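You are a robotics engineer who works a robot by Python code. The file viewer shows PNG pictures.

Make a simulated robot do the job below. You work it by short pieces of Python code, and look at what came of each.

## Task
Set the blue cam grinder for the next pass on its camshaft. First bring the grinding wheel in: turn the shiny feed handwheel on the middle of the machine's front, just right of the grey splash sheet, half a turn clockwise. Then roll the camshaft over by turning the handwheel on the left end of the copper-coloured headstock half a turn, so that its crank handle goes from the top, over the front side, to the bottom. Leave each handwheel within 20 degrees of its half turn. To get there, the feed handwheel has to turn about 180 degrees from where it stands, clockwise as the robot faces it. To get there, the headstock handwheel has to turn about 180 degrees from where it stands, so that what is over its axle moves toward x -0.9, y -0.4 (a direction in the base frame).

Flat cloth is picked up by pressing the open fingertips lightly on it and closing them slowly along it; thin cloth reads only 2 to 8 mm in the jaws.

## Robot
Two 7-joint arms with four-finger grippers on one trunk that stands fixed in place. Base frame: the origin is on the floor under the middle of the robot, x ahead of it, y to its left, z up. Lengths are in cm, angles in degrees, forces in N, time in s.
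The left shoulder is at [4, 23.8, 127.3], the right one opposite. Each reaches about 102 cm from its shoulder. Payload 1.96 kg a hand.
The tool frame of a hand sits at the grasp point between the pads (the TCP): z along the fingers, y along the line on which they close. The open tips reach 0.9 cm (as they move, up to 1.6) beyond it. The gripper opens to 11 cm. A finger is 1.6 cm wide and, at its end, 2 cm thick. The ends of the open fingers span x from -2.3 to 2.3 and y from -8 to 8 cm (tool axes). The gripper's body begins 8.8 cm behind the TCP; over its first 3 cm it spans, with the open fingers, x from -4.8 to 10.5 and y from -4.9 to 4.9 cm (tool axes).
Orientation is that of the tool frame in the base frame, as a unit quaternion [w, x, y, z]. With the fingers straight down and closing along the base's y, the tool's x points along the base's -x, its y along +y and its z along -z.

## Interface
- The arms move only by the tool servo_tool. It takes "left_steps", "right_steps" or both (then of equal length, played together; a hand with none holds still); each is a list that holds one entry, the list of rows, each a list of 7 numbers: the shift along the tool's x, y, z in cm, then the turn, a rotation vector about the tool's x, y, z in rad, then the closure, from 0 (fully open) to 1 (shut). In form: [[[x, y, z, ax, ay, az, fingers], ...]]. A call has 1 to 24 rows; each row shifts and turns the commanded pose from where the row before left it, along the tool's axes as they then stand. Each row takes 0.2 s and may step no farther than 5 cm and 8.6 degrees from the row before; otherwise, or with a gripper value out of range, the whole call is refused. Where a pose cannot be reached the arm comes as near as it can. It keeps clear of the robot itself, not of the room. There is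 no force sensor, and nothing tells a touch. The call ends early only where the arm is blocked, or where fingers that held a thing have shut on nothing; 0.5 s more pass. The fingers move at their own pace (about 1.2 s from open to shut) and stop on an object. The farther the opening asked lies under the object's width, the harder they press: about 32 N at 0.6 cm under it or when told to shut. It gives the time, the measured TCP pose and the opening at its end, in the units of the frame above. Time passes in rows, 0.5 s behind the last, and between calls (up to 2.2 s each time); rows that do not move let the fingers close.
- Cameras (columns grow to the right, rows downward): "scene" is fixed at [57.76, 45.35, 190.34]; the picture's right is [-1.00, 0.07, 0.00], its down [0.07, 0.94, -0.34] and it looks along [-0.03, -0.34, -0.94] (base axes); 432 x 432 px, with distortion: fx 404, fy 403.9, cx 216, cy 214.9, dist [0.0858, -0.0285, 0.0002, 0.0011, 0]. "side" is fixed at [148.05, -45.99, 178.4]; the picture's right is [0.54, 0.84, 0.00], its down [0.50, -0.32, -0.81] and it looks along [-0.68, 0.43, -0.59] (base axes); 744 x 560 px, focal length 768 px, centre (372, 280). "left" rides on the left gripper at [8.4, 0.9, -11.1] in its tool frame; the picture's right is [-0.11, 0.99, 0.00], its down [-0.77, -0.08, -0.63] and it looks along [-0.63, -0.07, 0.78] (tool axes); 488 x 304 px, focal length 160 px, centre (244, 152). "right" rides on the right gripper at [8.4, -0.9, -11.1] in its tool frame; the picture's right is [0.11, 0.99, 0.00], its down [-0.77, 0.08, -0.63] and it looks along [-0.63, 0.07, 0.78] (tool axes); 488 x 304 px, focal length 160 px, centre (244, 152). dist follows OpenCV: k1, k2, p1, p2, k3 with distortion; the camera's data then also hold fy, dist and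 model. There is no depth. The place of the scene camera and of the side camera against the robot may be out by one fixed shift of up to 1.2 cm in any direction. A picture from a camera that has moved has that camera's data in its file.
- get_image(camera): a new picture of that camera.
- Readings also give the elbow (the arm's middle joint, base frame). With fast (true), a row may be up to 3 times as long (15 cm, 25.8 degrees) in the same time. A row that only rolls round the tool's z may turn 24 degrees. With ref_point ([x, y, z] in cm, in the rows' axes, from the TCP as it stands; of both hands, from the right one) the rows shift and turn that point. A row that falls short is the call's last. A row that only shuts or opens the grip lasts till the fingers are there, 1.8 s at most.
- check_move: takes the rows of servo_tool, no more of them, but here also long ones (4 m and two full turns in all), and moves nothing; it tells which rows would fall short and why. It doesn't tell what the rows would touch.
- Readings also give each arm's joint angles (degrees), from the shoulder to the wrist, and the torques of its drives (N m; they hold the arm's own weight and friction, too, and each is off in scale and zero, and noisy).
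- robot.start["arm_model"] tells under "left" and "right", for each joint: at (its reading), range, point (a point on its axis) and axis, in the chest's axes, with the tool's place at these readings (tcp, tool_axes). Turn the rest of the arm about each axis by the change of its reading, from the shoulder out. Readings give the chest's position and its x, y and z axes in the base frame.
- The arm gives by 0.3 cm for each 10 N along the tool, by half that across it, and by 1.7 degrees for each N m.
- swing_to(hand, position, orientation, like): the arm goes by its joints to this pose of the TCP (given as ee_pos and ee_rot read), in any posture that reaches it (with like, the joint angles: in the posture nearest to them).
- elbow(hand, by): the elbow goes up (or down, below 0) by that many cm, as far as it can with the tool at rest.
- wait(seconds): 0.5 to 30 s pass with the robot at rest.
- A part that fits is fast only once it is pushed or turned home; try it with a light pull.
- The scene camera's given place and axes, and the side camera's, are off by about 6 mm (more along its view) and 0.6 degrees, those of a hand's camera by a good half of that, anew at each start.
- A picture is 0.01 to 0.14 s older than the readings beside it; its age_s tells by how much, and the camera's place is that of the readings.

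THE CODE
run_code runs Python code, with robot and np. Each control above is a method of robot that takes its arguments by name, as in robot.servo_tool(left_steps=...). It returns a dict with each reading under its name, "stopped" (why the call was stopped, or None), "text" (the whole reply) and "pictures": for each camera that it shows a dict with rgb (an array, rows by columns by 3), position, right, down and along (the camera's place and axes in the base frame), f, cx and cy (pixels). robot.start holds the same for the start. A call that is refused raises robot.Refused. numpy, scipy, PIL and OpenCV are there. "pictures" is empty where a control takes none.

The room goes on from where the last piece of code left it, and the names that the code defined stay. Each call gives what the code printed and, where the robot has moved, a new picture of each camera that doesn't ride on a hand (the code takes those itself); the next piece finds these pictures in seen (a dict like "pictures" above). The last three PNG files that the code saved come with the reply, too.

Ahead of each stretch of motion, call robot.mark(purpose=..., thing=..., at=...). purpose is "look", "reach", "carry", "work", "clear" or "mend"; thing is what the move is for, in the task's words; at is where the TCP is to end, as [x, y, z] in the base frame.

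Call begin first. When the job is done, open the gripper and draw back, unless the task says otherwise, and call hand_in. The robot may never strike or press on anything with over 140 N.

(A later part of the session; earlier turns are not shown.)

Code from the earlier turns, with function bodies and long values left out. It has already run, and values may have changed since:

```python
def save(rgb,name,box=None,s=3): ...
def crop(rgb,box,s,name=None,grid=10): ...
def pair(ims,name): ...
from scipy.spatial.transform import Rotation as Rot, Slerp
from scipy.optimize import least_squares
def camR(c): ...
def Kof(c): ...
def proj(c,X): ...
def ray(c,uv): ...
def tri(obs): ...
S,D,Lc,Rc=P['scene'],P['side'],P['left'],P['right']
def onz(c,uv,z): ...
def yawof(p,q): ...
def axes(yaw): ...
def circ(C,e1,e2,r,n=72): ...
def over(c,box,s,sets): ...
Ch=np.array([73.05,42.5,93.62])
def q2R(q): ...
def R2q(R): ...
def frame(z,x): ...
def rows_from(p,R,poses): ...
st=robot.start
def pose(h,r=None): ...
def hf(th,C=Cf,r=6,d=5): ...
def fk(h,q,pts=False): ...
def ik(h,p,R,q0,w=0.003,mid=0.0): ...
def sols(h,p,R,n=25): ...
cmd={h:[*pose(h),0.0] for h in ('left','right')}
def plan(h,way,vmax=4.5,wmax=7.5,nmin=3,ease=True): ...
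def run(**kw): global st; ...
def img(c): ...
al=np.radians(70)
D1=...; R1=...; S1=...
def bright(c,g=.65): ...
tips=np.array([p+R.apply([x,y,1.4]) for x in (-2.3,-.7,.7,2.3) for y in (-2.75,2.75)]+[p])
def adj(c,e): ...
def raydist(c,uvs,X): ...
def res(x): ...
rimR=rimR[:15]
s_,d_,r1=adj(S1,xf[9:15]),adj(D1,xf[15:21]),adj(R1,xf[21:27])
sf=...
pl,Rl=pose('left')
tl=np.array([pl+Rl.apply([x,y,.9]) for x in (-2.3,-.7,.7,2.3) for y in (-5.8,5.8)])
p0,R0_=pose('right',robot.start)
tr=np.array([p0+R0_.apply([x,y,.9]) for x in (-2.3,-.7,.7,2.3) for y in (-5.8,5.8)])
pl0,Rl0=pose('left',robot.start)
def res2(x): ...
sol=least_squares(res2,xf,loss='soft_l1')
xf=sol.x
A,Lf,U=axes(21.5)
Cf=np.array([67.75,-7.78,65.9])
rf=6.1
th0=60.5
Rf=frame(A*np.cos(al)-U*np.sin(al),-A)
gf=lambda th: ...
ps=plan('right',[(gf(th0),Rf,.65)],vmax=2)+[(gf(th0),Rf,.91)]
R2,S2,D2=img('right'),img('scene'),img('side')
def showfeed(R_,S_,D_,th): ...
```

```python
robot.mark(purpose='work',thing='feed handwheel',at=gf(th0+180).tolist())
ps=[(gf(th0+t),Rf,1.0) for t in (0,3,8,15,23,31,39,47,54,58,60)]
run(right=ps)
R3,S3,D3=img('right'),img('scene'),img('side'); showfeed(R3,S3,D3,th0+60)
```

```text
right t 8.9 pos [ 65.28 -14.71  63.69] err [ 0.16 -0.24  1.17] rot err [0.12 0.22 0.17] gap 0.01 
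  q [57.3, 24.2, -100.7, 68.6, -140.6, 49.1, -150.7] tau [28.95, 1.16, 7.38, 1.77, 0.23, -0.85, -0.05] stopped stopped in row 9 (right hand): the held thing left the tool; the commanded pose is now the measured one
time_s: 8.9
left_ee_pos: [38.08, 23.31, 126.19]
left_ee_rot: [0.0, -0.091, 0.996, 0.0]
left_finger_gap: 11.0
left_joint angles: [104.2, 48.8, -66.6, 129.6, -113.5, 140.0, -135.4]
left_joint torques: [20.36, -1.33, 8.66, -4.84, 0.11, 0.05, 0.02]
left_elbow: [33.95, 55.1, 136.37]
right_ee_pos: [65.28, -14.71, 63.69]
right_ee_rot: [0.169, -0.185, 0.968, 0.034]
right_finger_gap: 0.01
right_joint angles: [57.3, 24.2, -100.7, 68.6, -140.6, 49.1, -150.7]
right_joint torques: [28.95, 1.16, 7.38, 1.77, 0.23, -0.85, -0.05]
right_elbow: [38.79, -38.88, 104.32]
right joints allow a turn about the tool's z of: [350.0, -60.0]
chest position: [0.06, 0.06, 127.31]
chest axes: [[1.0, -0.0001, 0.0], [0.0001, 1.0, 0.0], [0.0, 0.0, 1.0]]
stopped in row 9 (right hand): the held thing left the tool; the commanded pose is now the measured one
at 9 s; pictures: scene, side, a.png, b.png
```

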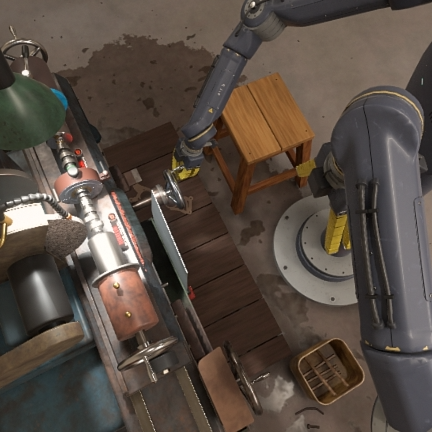

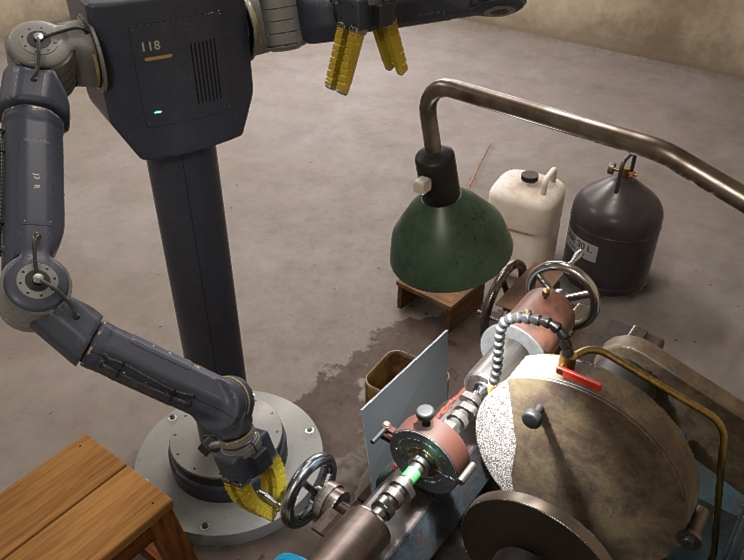

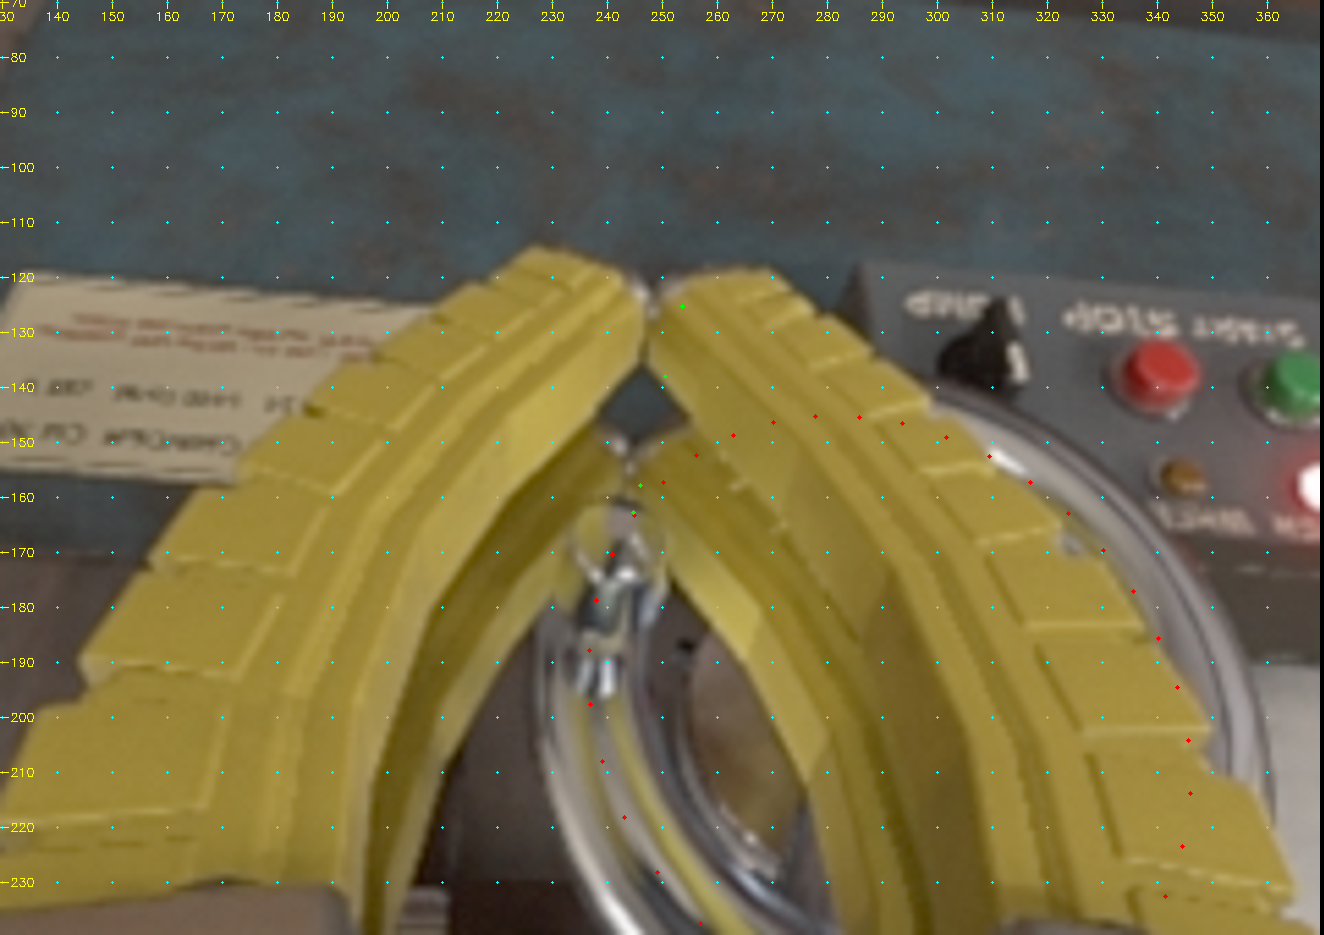

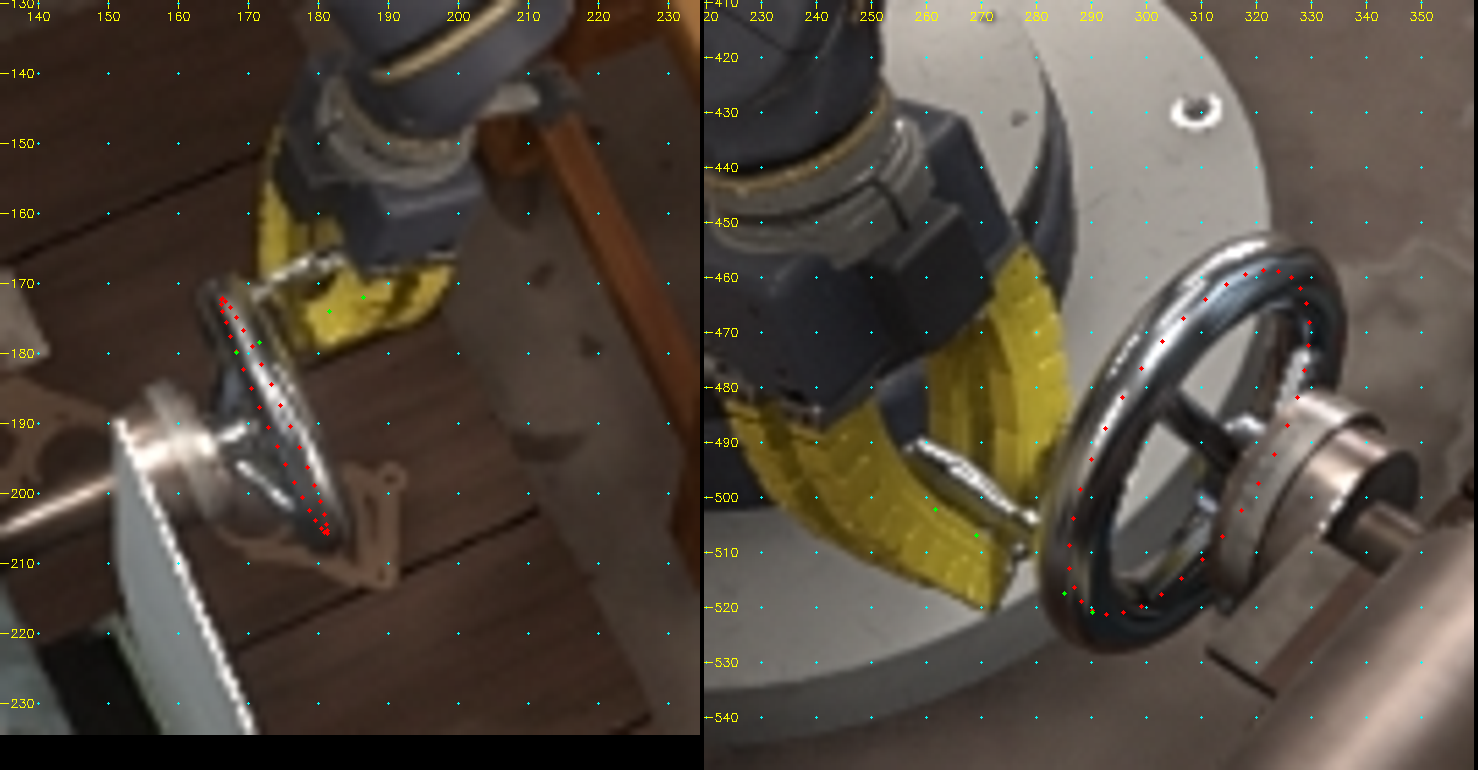

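```python
cmd['right']=[*pose('right'),1.0]
p,R=pose('right'); r3=adj(R3,xf[21:27])
def ontool(c,uv,x,p,R):
    o=R.inv().apply(c['position']-p); r=R.inv().apply(ray(c,uv)); return o+r*(x-o[0])/r[0]
for uv in [(243,120),(246.5,125),(238,131),(227,142),(216,156),(207,170),(200,186),(196,200),(194,230),(248,127),(256,138),(270,153),(290,180),(303,205),(307,235)]: print(uv,ontool(r3,uv,2.3,p,R))
for uv in [(246,137),(238,145),(222,161),(209,180),(200,203),(197,232),(256,147),(274,168),(287,195)]: print(uv,ontool(r3,uv,.7,p,R))
for th in (76,80,84,88): print(th,proj(r3,[hf(th,Cf,rf,1.2),hf(th,Cf,rf,6.8)]).ravel(),proj(adj(D3,xf[15:21]),hf(th,Cf,rf,4)),R.inv().apply(hf(th,Cf,rf,5)-p))
g=np.array([p+R.apply([2.3,y,z]) for y in np.arange(-4,4.1,1) for z in np.arange(-7,2.1,1)])
pair([over(bright(r3),(160,100,340,240),8,[(g,(255,0,0))])],'a.png')
pair([crop(bright(R2)['rgb'],(205,105,285,185),12)],'b.png')
```

```text
(243, 120) [ 2.3  -0.59  0.59]
(246.5, 125) [ 2.3  -0.31 -0.18]
(238, 131) [ 2.3  -0.96 -1.18]
(227, 142) [ 2.3  -1.65 -2.66]
(216, 156) [ 2.3  -2.18 -4.15]
(207, 170) [ 2.3  -2.5  -5.33]
(200, 186) [ 2.3  -2.64 -6.41]
(196, 200) [ 2.3  -2.65 -7.18]
(194, 230) [ 2.3  -2.43 -8.49]
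(248, 127) [ 2.3  -0.2  -0.47]
(256, 138) [ 2.3   0.35 -1.89]
(270, 153) [ 2.3   1.16 -3.46]
(290, 180) [ 2.3   1.97 -5.62]
(303, 205) [ 2.3   2.25 -7.11]
(307, 235) [ 2.3   2.01 -8.47]
(246, 137) [ 0.7  -0.16  0.51]
(238, 145) [ 0.7  -0.84 -0.77]
(222, 161) [ 0.7  -1.94 -2.83]
(209, 180) [ 0.7  -2.56 -4.66]
(200, 203) [ 0.7  -2.77 -6.31]
(197, 232) [ 0.7  -2.59 -7.86]
(256, 147) [ 0.7   0.65 -0.84]
(274, 168) [ 0.7   1.82 -3.15]
(287, 195) [ 0.7   2.29 -5.42]
76 [237.89 198.78 243.66 177.22] [[268.63 495.76]] [-1.1  -0.36 -3.52]
80 [237.2  194.44 242.56 171.37] [[268.48 497.62]] [-0.96 -0.45 -3.13]
84 [236.83 190.17 241.93 165.71] [[268.44 499.38]] [-0.81 -0.51 -2.74]
88 [236.77 186.01 241.74 160.25] [[268.52 501.04]] [-0.67 -0.55 -2.34]
at 9 s; pictures: a.png, b.png
```

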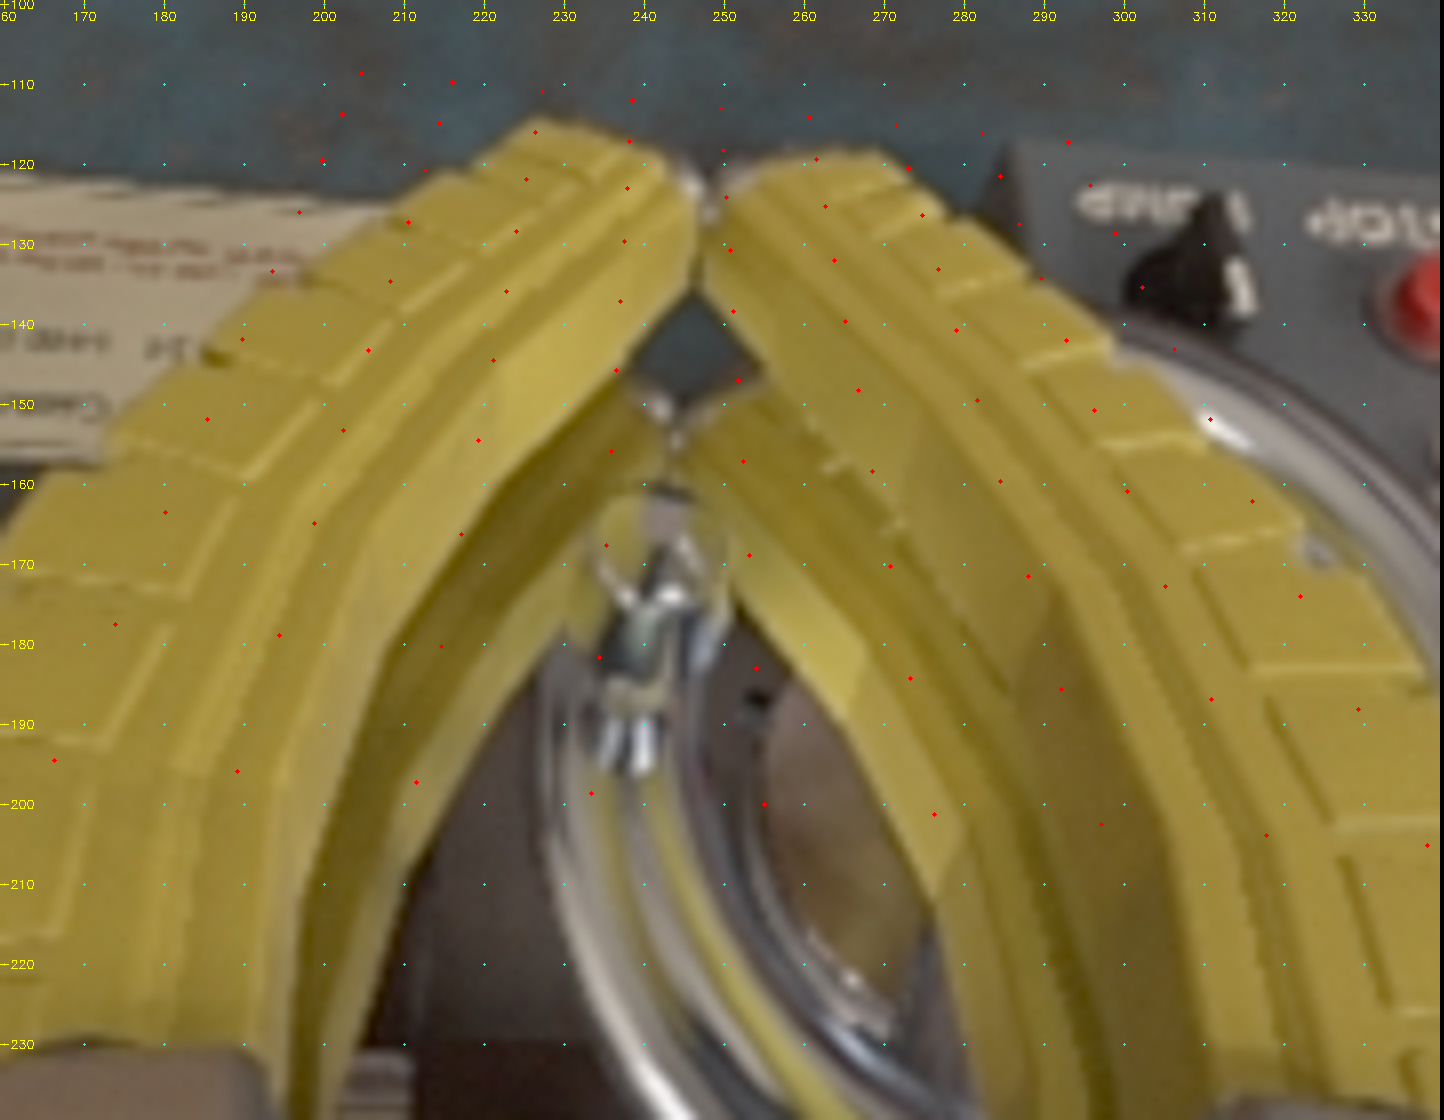

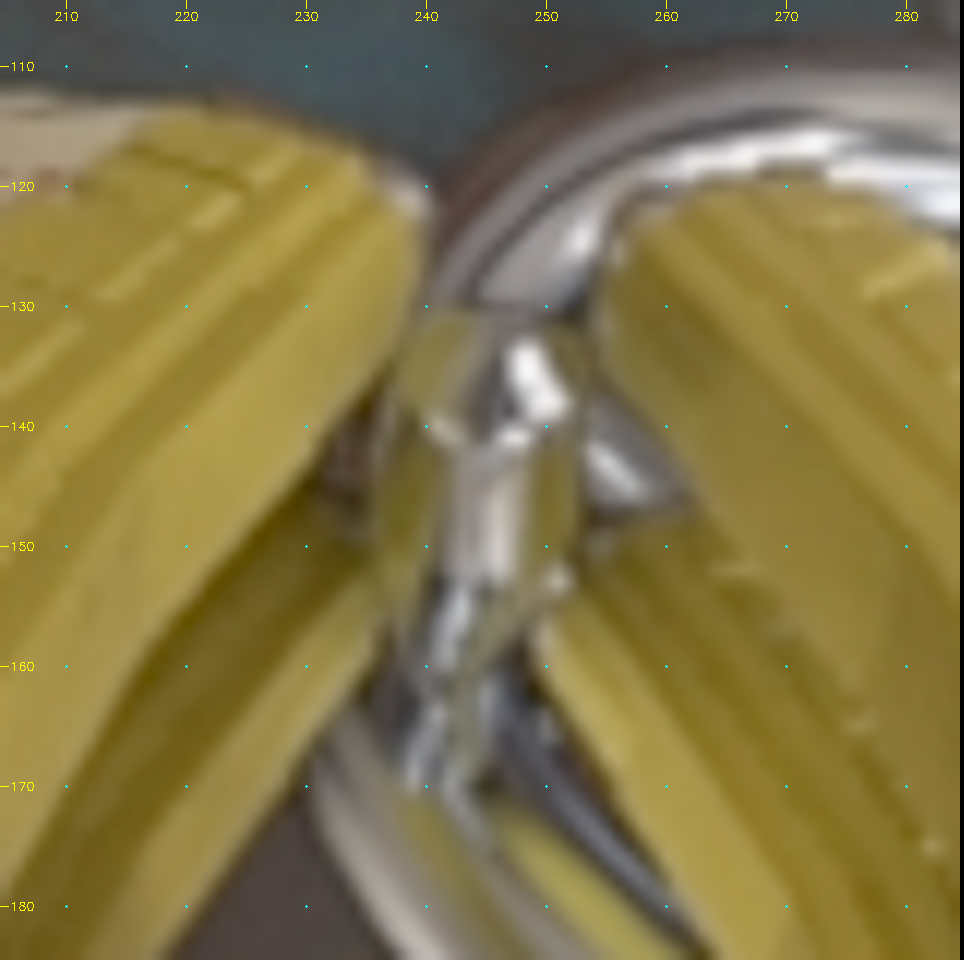

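```python
def fpose(th,rho,h=(-1.1,0,-1.4)):
    R=Rot.from_rotvec(A*np.radians(rho))*Rf
    return hf(th,Cf,rf,5.0)-R.apply(h),R,1.0
h0=R.inv().apply(hf(82,Cf,rf,5)-p); h1=np.array([-1.1,-.15,-1.4]); print(h0)
for rho1 in (-65,-75,-85):
    w1=[fpose(82,rho1*t,h0+(h1-h0)*t) for t in np.linspace(.1,1,10)]
    w2=[fpose(82+162*t,rho1+(-15-rho1)*t,h1) for t in np.linspace(.1,1,10)]
    print(rho1,robot.check_move(right_steps=[rows_from(*cmd['right'][:2],w1+w2)])['text'])
    if rho1==-75:
        q=np.array(st['right_joint angles'])
        for w in w1+w2:
            q,e=ik('right',w[0],w[1],q); Ps=fk('right',q,1)[2]; print(q.round(0),round(e,2),Ps[3].round(0),Ps[5].round(0),((Ps[3:]-Cf)@A).round(1))
```

```text
[-0.89 -0.49 -2.93]
-65 right hand would fall short: row 10 (row 10: joint 3, 5 at its end (1 is at the shoulder); short by 0.4 cm and 7.0 degrees; another posture of the arm reaches the last pose)
-75 right hand would fall short: row 9, 10 (row 9: joint 3, 5 at its end (1 is at the shoulder); short by 0.3 cm and 6.0 degrees; another posture of the arm reaches the last pose)
[  58.   22. -104.   70. -151.   56. -145.] 0.0 [ 40. -38. 105.] [ 57. -15.  85.] [-37.2 -28.5 -12.7 -10.8]
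[  60.   20. -108.   71. -159.   63. -142.] 0.0 [ 40. -36. 105.] [ 56. -13.  85.] [-36.  -27.5 -12.8 -10.9]
[  62.   17. -115.   70. -163.   68. -137.] 0.0 [ 42. -34. 106.] [ 55. -11.  84.] [-33.9 -26.  -12.8 -11. ]
[  66.   12. -126.   69. -163.   72. -131.] 0.0 [ 43. -30. 108.] [54. -9. 83.] [-31.  -23.8 -12.9 -11. ]
[  68.    7. -134.   67. -163.   77. -129.] 0.0 [ 44. -27. 108.] [54. -7. 82.] [-29.1 -22.4 -13.  -11.1]
[  68.    3. -140.   64. -163.   82. -129.] 0.0 [ 44. -24. 108.] [53. -5. 80.] [-27.9 -21.5 -13.1 -11.2]
[  66.   -2. -145.   60. -163.   87. -131.] 0.0 [ 43. -21. 107.] [52. -4. 78.] [-27.3 -21.  -13.1 -11.3]
[  64.   -5. -146.   53. -163.   92. -137.] 1.23 [ 42. -18. 105.] [53. -2. 77.] [-27.6 -20.8 -12.  -10.3]
[  59.   -8. -146.   41. -163.   95. -146.] 3.1 [ 40. -15. 103.] [54. -0. 75.] [-28.7 -21.1 -10.2  -8.8]
[  43.  -17. -146.    3. -163.   84. -157.] 3.65 [30. -9. 95.] [54.  1. 72.] [-35.  -25.8  -9.6  -8.2]
[  42.  -17. -146.    3. -163.   81. -152.] 2.4 [30. -9. 94.] [53.  0. 70.] [-35.8 -26.7 -11.   -9.3]
[  41.  -17. -144.    3. -161.   76. -149.] 2.5 [30. -9. 94.] [53. -0. 70.] [-36.  -26.9 -11.3  -9.6]
[  42.  -17. -142.    3. -157.   70. -148.] 2.75 [30. -9. 94.] [53.  0. 70.] [-35.8 -26.8 -11.1  -9.4]
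[  42.  -17. -139.    3. -154.   66. -147.] 3.12 [30. -9. 95.] [53.  0. 71.] [-35.5 -26.6 -10.7  -9.1]
[  42.  -17. -136.    3. -150.   62. -147.] 3.66 [30. -8. 95.] [53.  1. 71.] [-35.2 -26.3 -10.2  -8.6]
[  43.  -18. -133.    3. -146.   58. -148.] 4.4 [30. -8. 95.] [54.  2. 72.] [-34.7 -25.8  -9.5  -7.9]
[  44.  -18. -130.    3. -141.   55. -151.] 5.36 [31. -8. 96.] [55.  2. 73.] [-34.1 -25.1  -8.6  -7. ]
[  45.  -19. -127.    3. -135.   52. -155.] 6.5 [32. -7. 97.] [56.  3. 74.] [-33.3 -24.3  -7.4  -5.9]
[  47.  -19. -123.    3. -129.   51. -161.] 7.78 [33. -7. 98.] [57.  3. 76.] [-32.4 -23.3  -5.9  -4.6]
[  49.  -18. -118.    3. -122.   50. -168.] 9.11 [34. -7. 99.] [59.  2. 78.] [-31.3 -22.2  -4.3  -3.1]
-85 right hand would fall short: row 8, 9, 10, 11, 12, 13 (row 8: joint 3, 5 at its end (1 is at the shoulder); short by 0.5 cm and 9.0 degrees; another posture of the arm reaches the last pose)
at 9 s; pictures: scene, side
```

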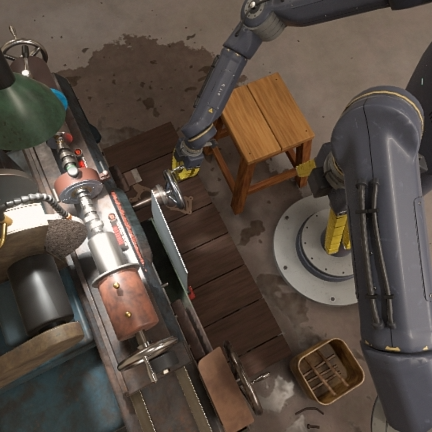

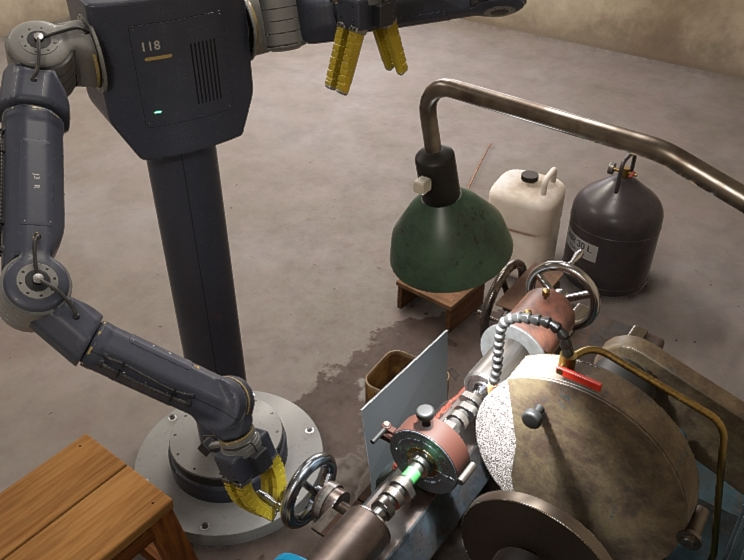

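```python
hy=lambda z:-np.interp(-z,[1.0,1.4,3,5,6.3],[0,.2,1.07,1.68,1.85])
hA=np.array([-1.1,hy(-5.4),-5.4])
sm=lambda t:t*t*(3-2*t)
w1=[fpose(82,-48*t,h0+(hA-h0)*t) for t in (.05,.15,.29,.45,.61,.76,.88,.96,1)]
w2=[fpose(82+t,-48,(-1.1,hy(-5.4-t/110),-5.4-t/110)) for t in (4,10,17,25,33,41,48,53,55)]
def late(th):
    t=np.clip((th-137)/68,0,1); z=-5.9+4.5*t
    return fpose(th,np.interp(th,[137,205,244],[-48,-25,-15]),(-1.1,hy(z),z))
w3=[late(t) for t in (150,170,190,210,230,244)]
chk=robot.check_move(right_steps=[rows_from(*cmd['right'][:2],w1+w2+w3)])['text']; print(chk)
if 'every row' in chk:
    robot.mark(purpose='mend',thing='feed handwheel',at=w2[-1][0].tolist())
    run(right=w1+w2)
    R4,S4,D4=img('right'),img('scene'),img('side'); showfeed(R4,S4,D4,137)
```

```text
every row is in reach
right t 13.0 pos [ 66.78 -16.47  56.18] err [ 0.07 -0.37  0.04] rot err [ 0.17  0.56 -0.22] gap 0.01 
  q [50.2, -6.0, -135.2, 27.5, -160.4, 67.6, -137.5] tau [25.27, -9.42, 0.74, -2.8, -0.41, -0.55, -0.07] stopped None
at 13 s; pictures: scene, side, a.png, b.png
```

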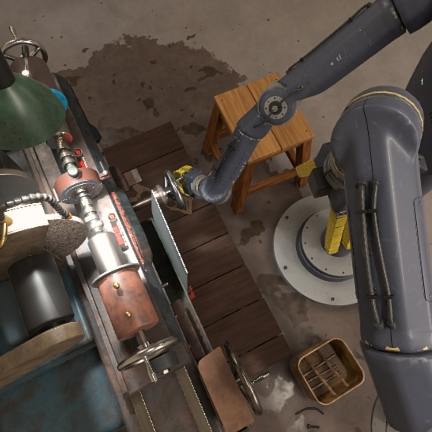

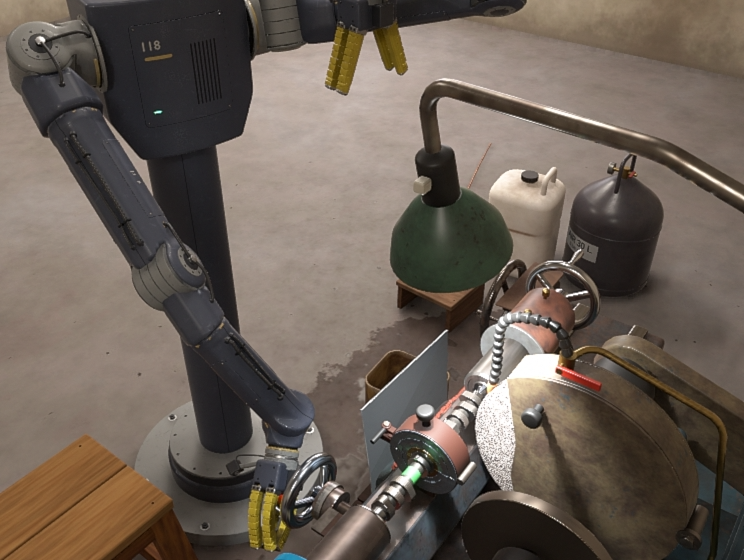

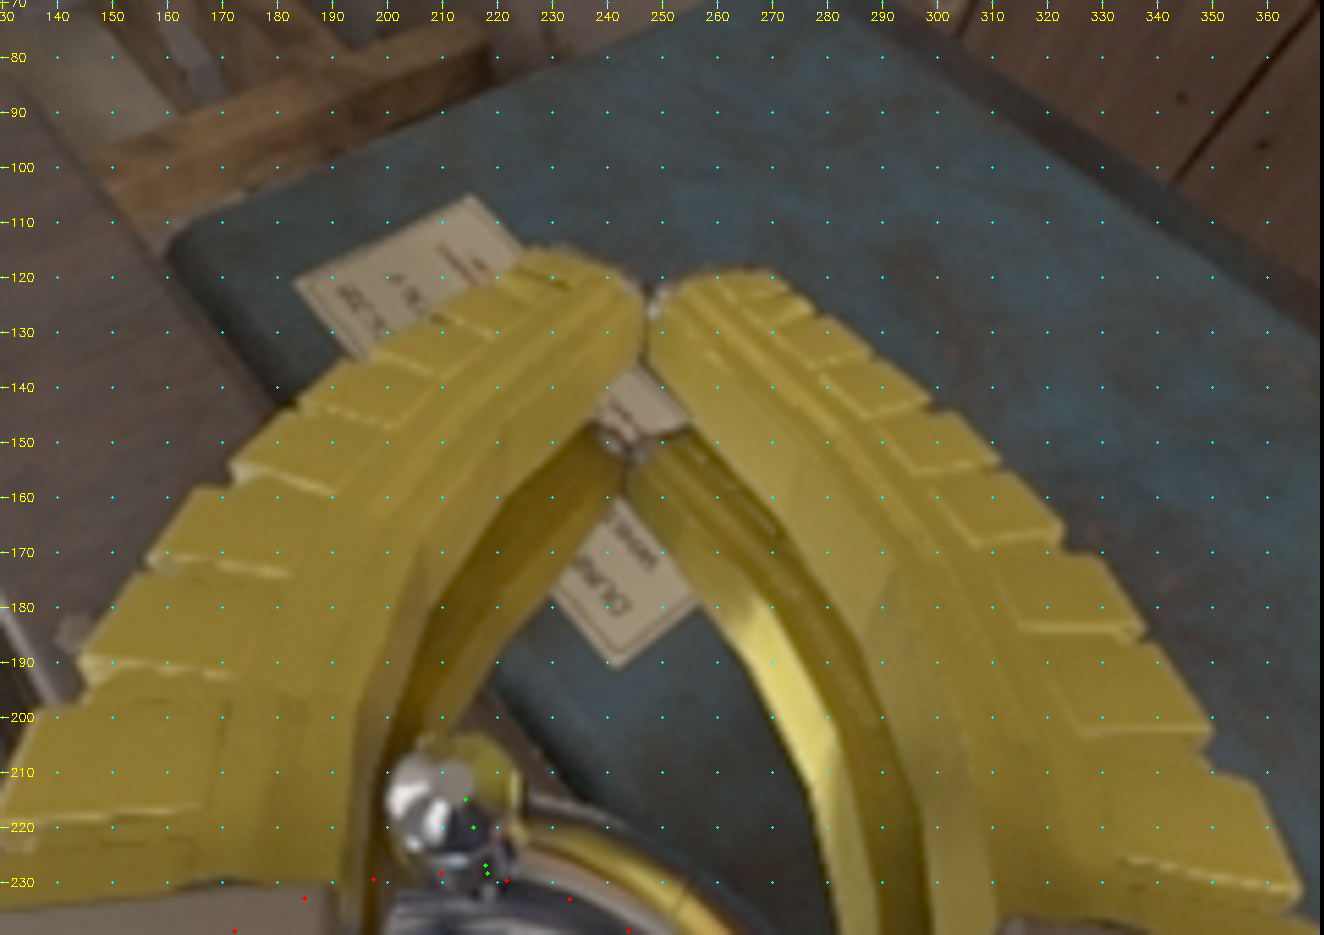

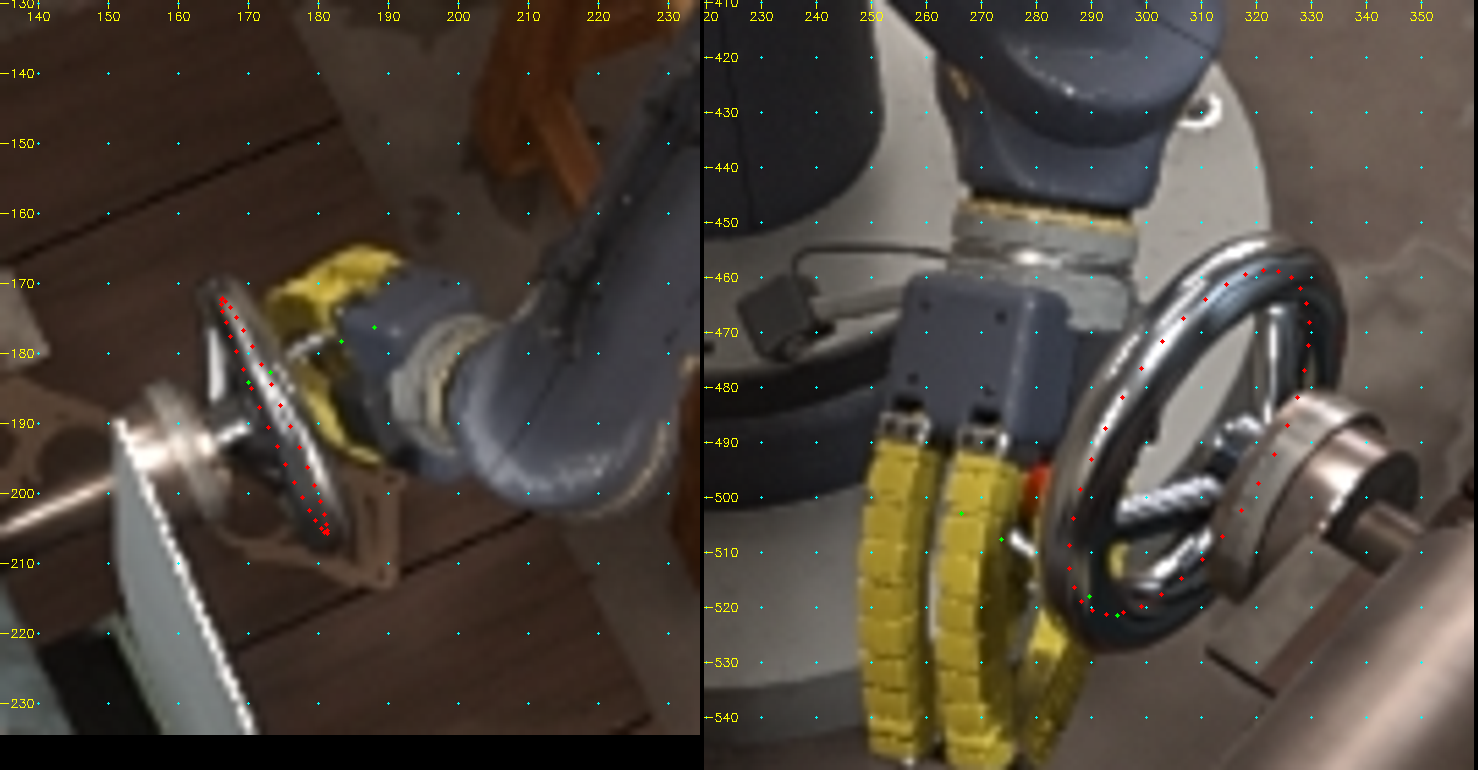

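```python
w3=[late(t) for t in (140,146,154,162,170,178,186,194,202,210,218,226,233,239,243,245)]
robot.mark(purpose='work',thing='feed handwheel',at=w3[-1][0].tolist())
run(right=w3)
R5,S5,D5=img('right'),img('scene'),img('side'); showfeed(R5,S5,D5,240.5)
pair([over(bright(adj(S5,xf[9:15])),(80,270,280,432),6,[])],'c.png')
```

```text
right t 16.4 pos [60.76 -5.21 61.43] err [ 0.11 -0.31 -0.21] rot err [ 0.08  0.11 -0.4 ] gap 0.01 
  q [62.7, 7.4, -122.4, 69.0, -156.4, 63.0, -124.6] tau [29.1, -6.84, 7.06, 2.73, -0.13, -0.94, -0.01] stopped None
at 16 s; pictures: scene, side, a.png, b.png, c.png
```

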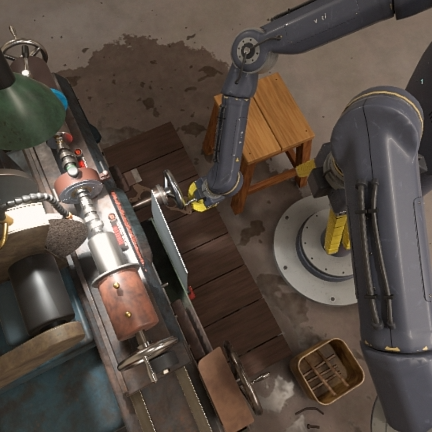

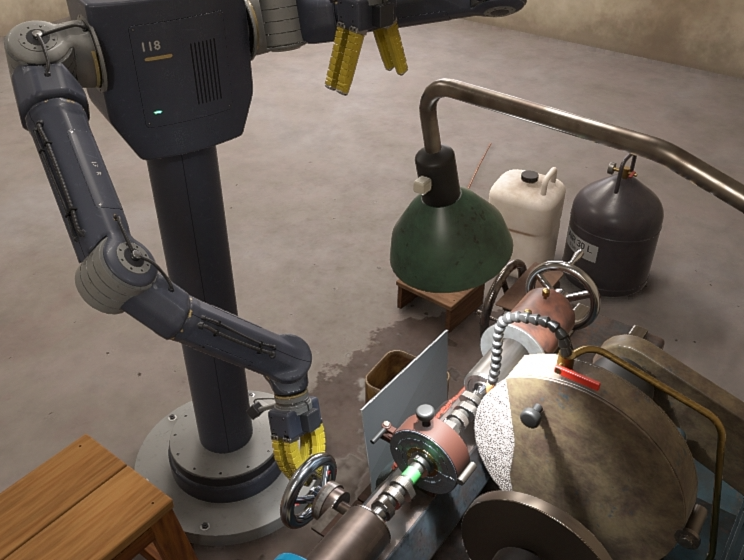

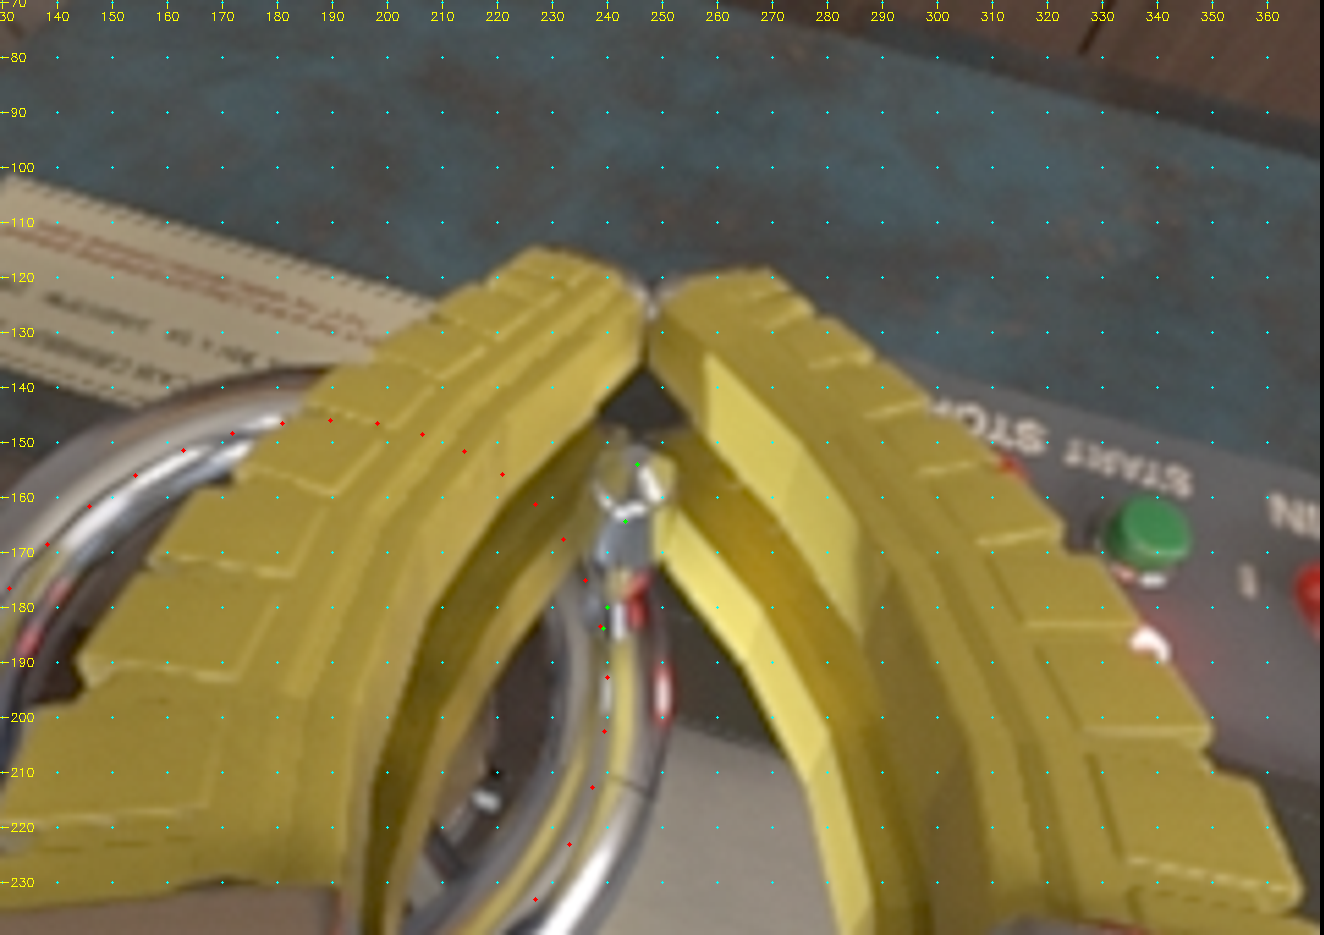

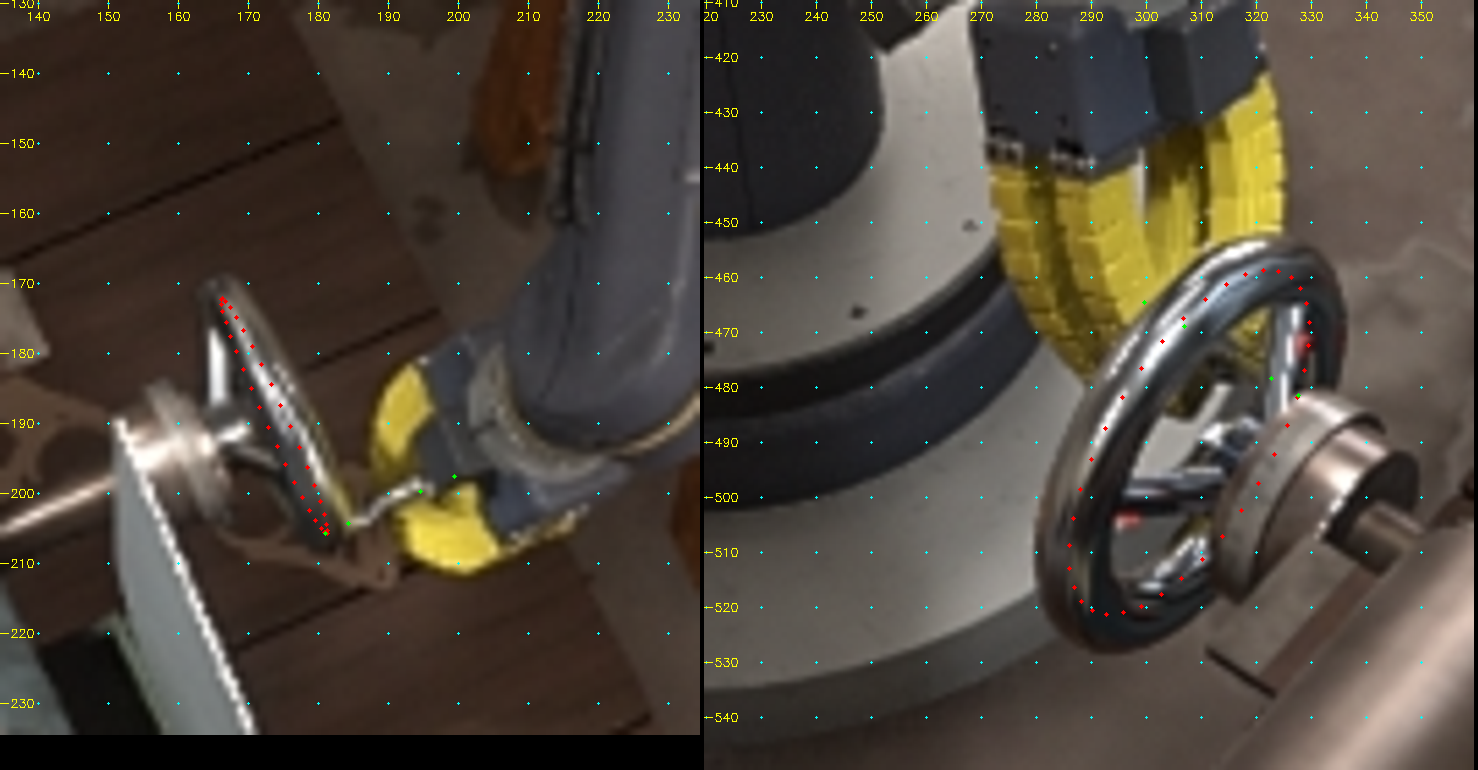

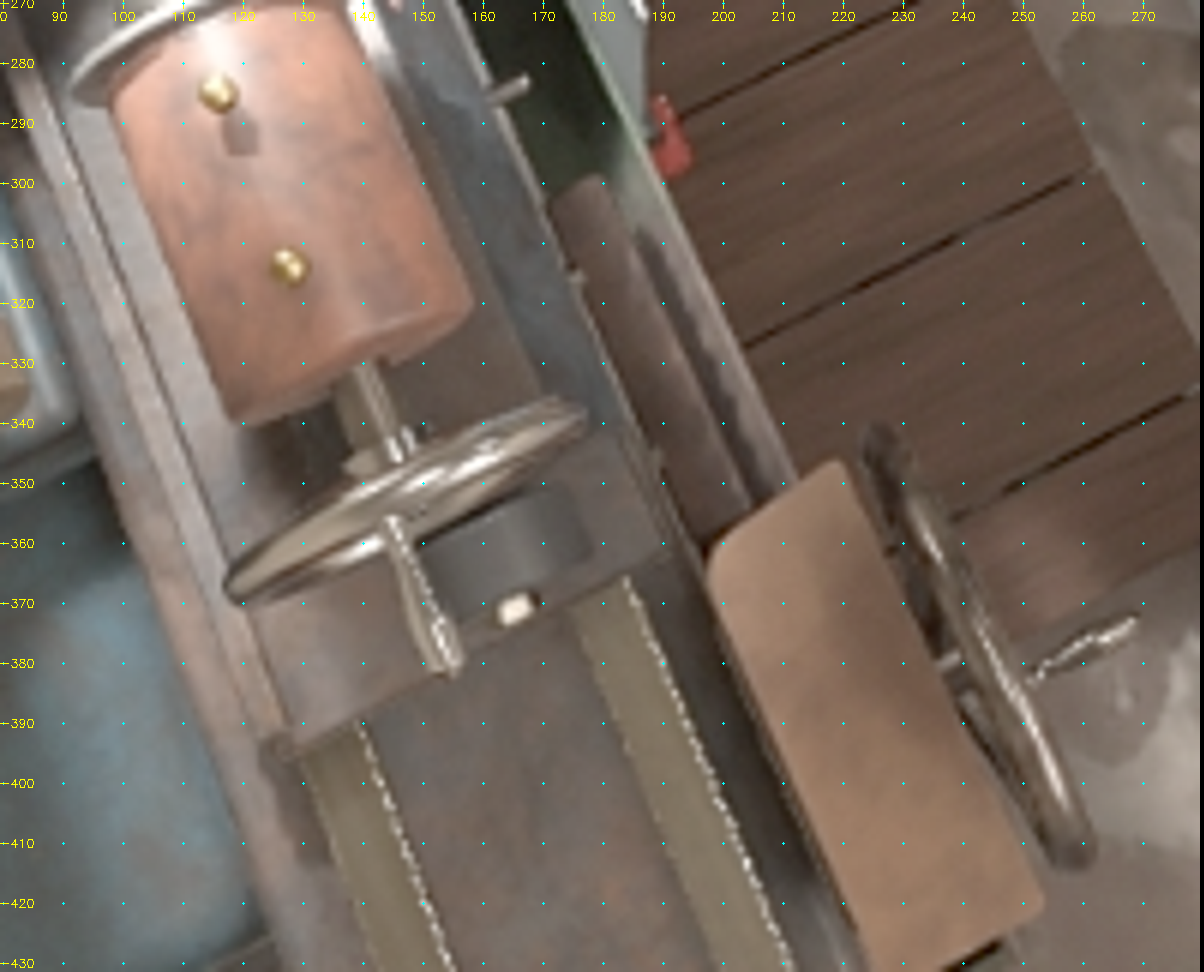

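```python
s_,d_,l_=adj(S5,xf[9:15]),adj(D5,xf[15:21]),adj(Lc,xf[27:33])
rimHD=[(525.3,290),(527,278),(535,266),(547,260.3),(560,260),(580,267),(592,279),(599,295),(599,308),(593,321),(583,328),(575,330),(533.5,290),(535,277.5),(545,270.7),(556,270),(572,275),(584,286),(590,303),(588,315),(580,321)]
rimHS=[(116.3,367),(120,370.5),(122,359),(140,348),(160,338.5),(172,335),(177.3,339),(168,347),(135,366)]
def resh(x):
    C=x[:3]; Rr,rt,th,rh,ln=x[3:8]
    X=circ(C,U,A,Rr,720); t=np.radians(th); H=lambda k:C+Lf*k+rh*(U*np.cos(t)-A*np.sin(t))
    o=[(raydist(d_,rimHD,X)-rt)/.1,(raydist(s_,rimHS,X)-rt)/.15]
    for c,uv,sg in [(s_,(154,381.3),.7),(d_,(581,250),.7),(l_,(303.5,176),1.5)]: o.append((proj(c,H(ln))[0]-uv)/sg)
    o.append([(rh-Rr)/.1])
    return np.concatenate(o)
sh_=least_squares(resh,np.r_[Ch,6.3,.8,0,6.3,5.8],loss='soft_l1'); xh=sh_.x; print(xh,sh_.fun)
Ch=xh[:3]; M=np.array([A,Lf,U])
for nm,obs in dict(block=[(s_,(166,360)),(l_,(285,143))],cover1=[(s_,(219,346)),(l_,(289,115))],cover2=[(s_,(197,361)),(l_,(291,129))],cover3=[(s_,(253,420)),(l_,(339,102))],travtip=[(s_,(269,373.5)),(l_,(308,70))],way=[(s_,(184,366)),(l_,(294,146))]).items():
    X,e=tri(obs); print(nm,X,M@(X-Ch),e)
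pair([over(bright(l_),(225,60,345,200),8,[(circ(Ch,U,A,xh[3],37),(255,0,0))])],'a.png')
pair([over(bright(d_),(465,235,665,385),6,[(circ(Ch,U,A,xh[3],37),(255,0,0))])],'b.png')
```

```text
[73.19 43.04 92.06  6.4   0.81  0.08  6.44  6.32] [-0.67 -1.36 -0.32  0.46  0.73  2.31  1.26 -0.18 -1.26 -0.81 -0.32 -0.09 -0.68 -1.99  0.39  1.53  0.64  0.62  0.97 -2.04 -2.23  0.1   1.17 -0.36
  0.55  0.7  -0.15 -0.01 -0.53  2.36  0.64 -0.41  0.51  0.69  2.18 -0.08  0.36]
block [70.58 44.93 79.21] [ -1.74   2.71 -12.85] [array([-0.2, -0.3]), array([ 0.2, -0.1])]
cover1 [56.79 42.83 79.78] [-15.34   5.81 -12.27] [array([0.3, 0.3]), array([-0.2,  0.1])]
cover2 [62.84 45.65 79.64] [ -8.68   6.22 -12.41] [array([-0.6, -0.9]), array([ 0.6, -0.3])]
cover3 [50.02 59.86 80.08] [-15.39  24.14 -11.97] [array([0.2, 0.2]), array([-0.2,  0.1])]
travtip [43.12 50.64 65.04] [-25.19  18.09 -27.01] [array([ 0., -0.]), array([0., 0.])]
way [65.82 46.2  87.24] [-5.71  5.64 -4.82] [array([-1.5, -2.2]), array([ 1.4, -0.6])]
at 16 s; pictures: a.png, b.png
```

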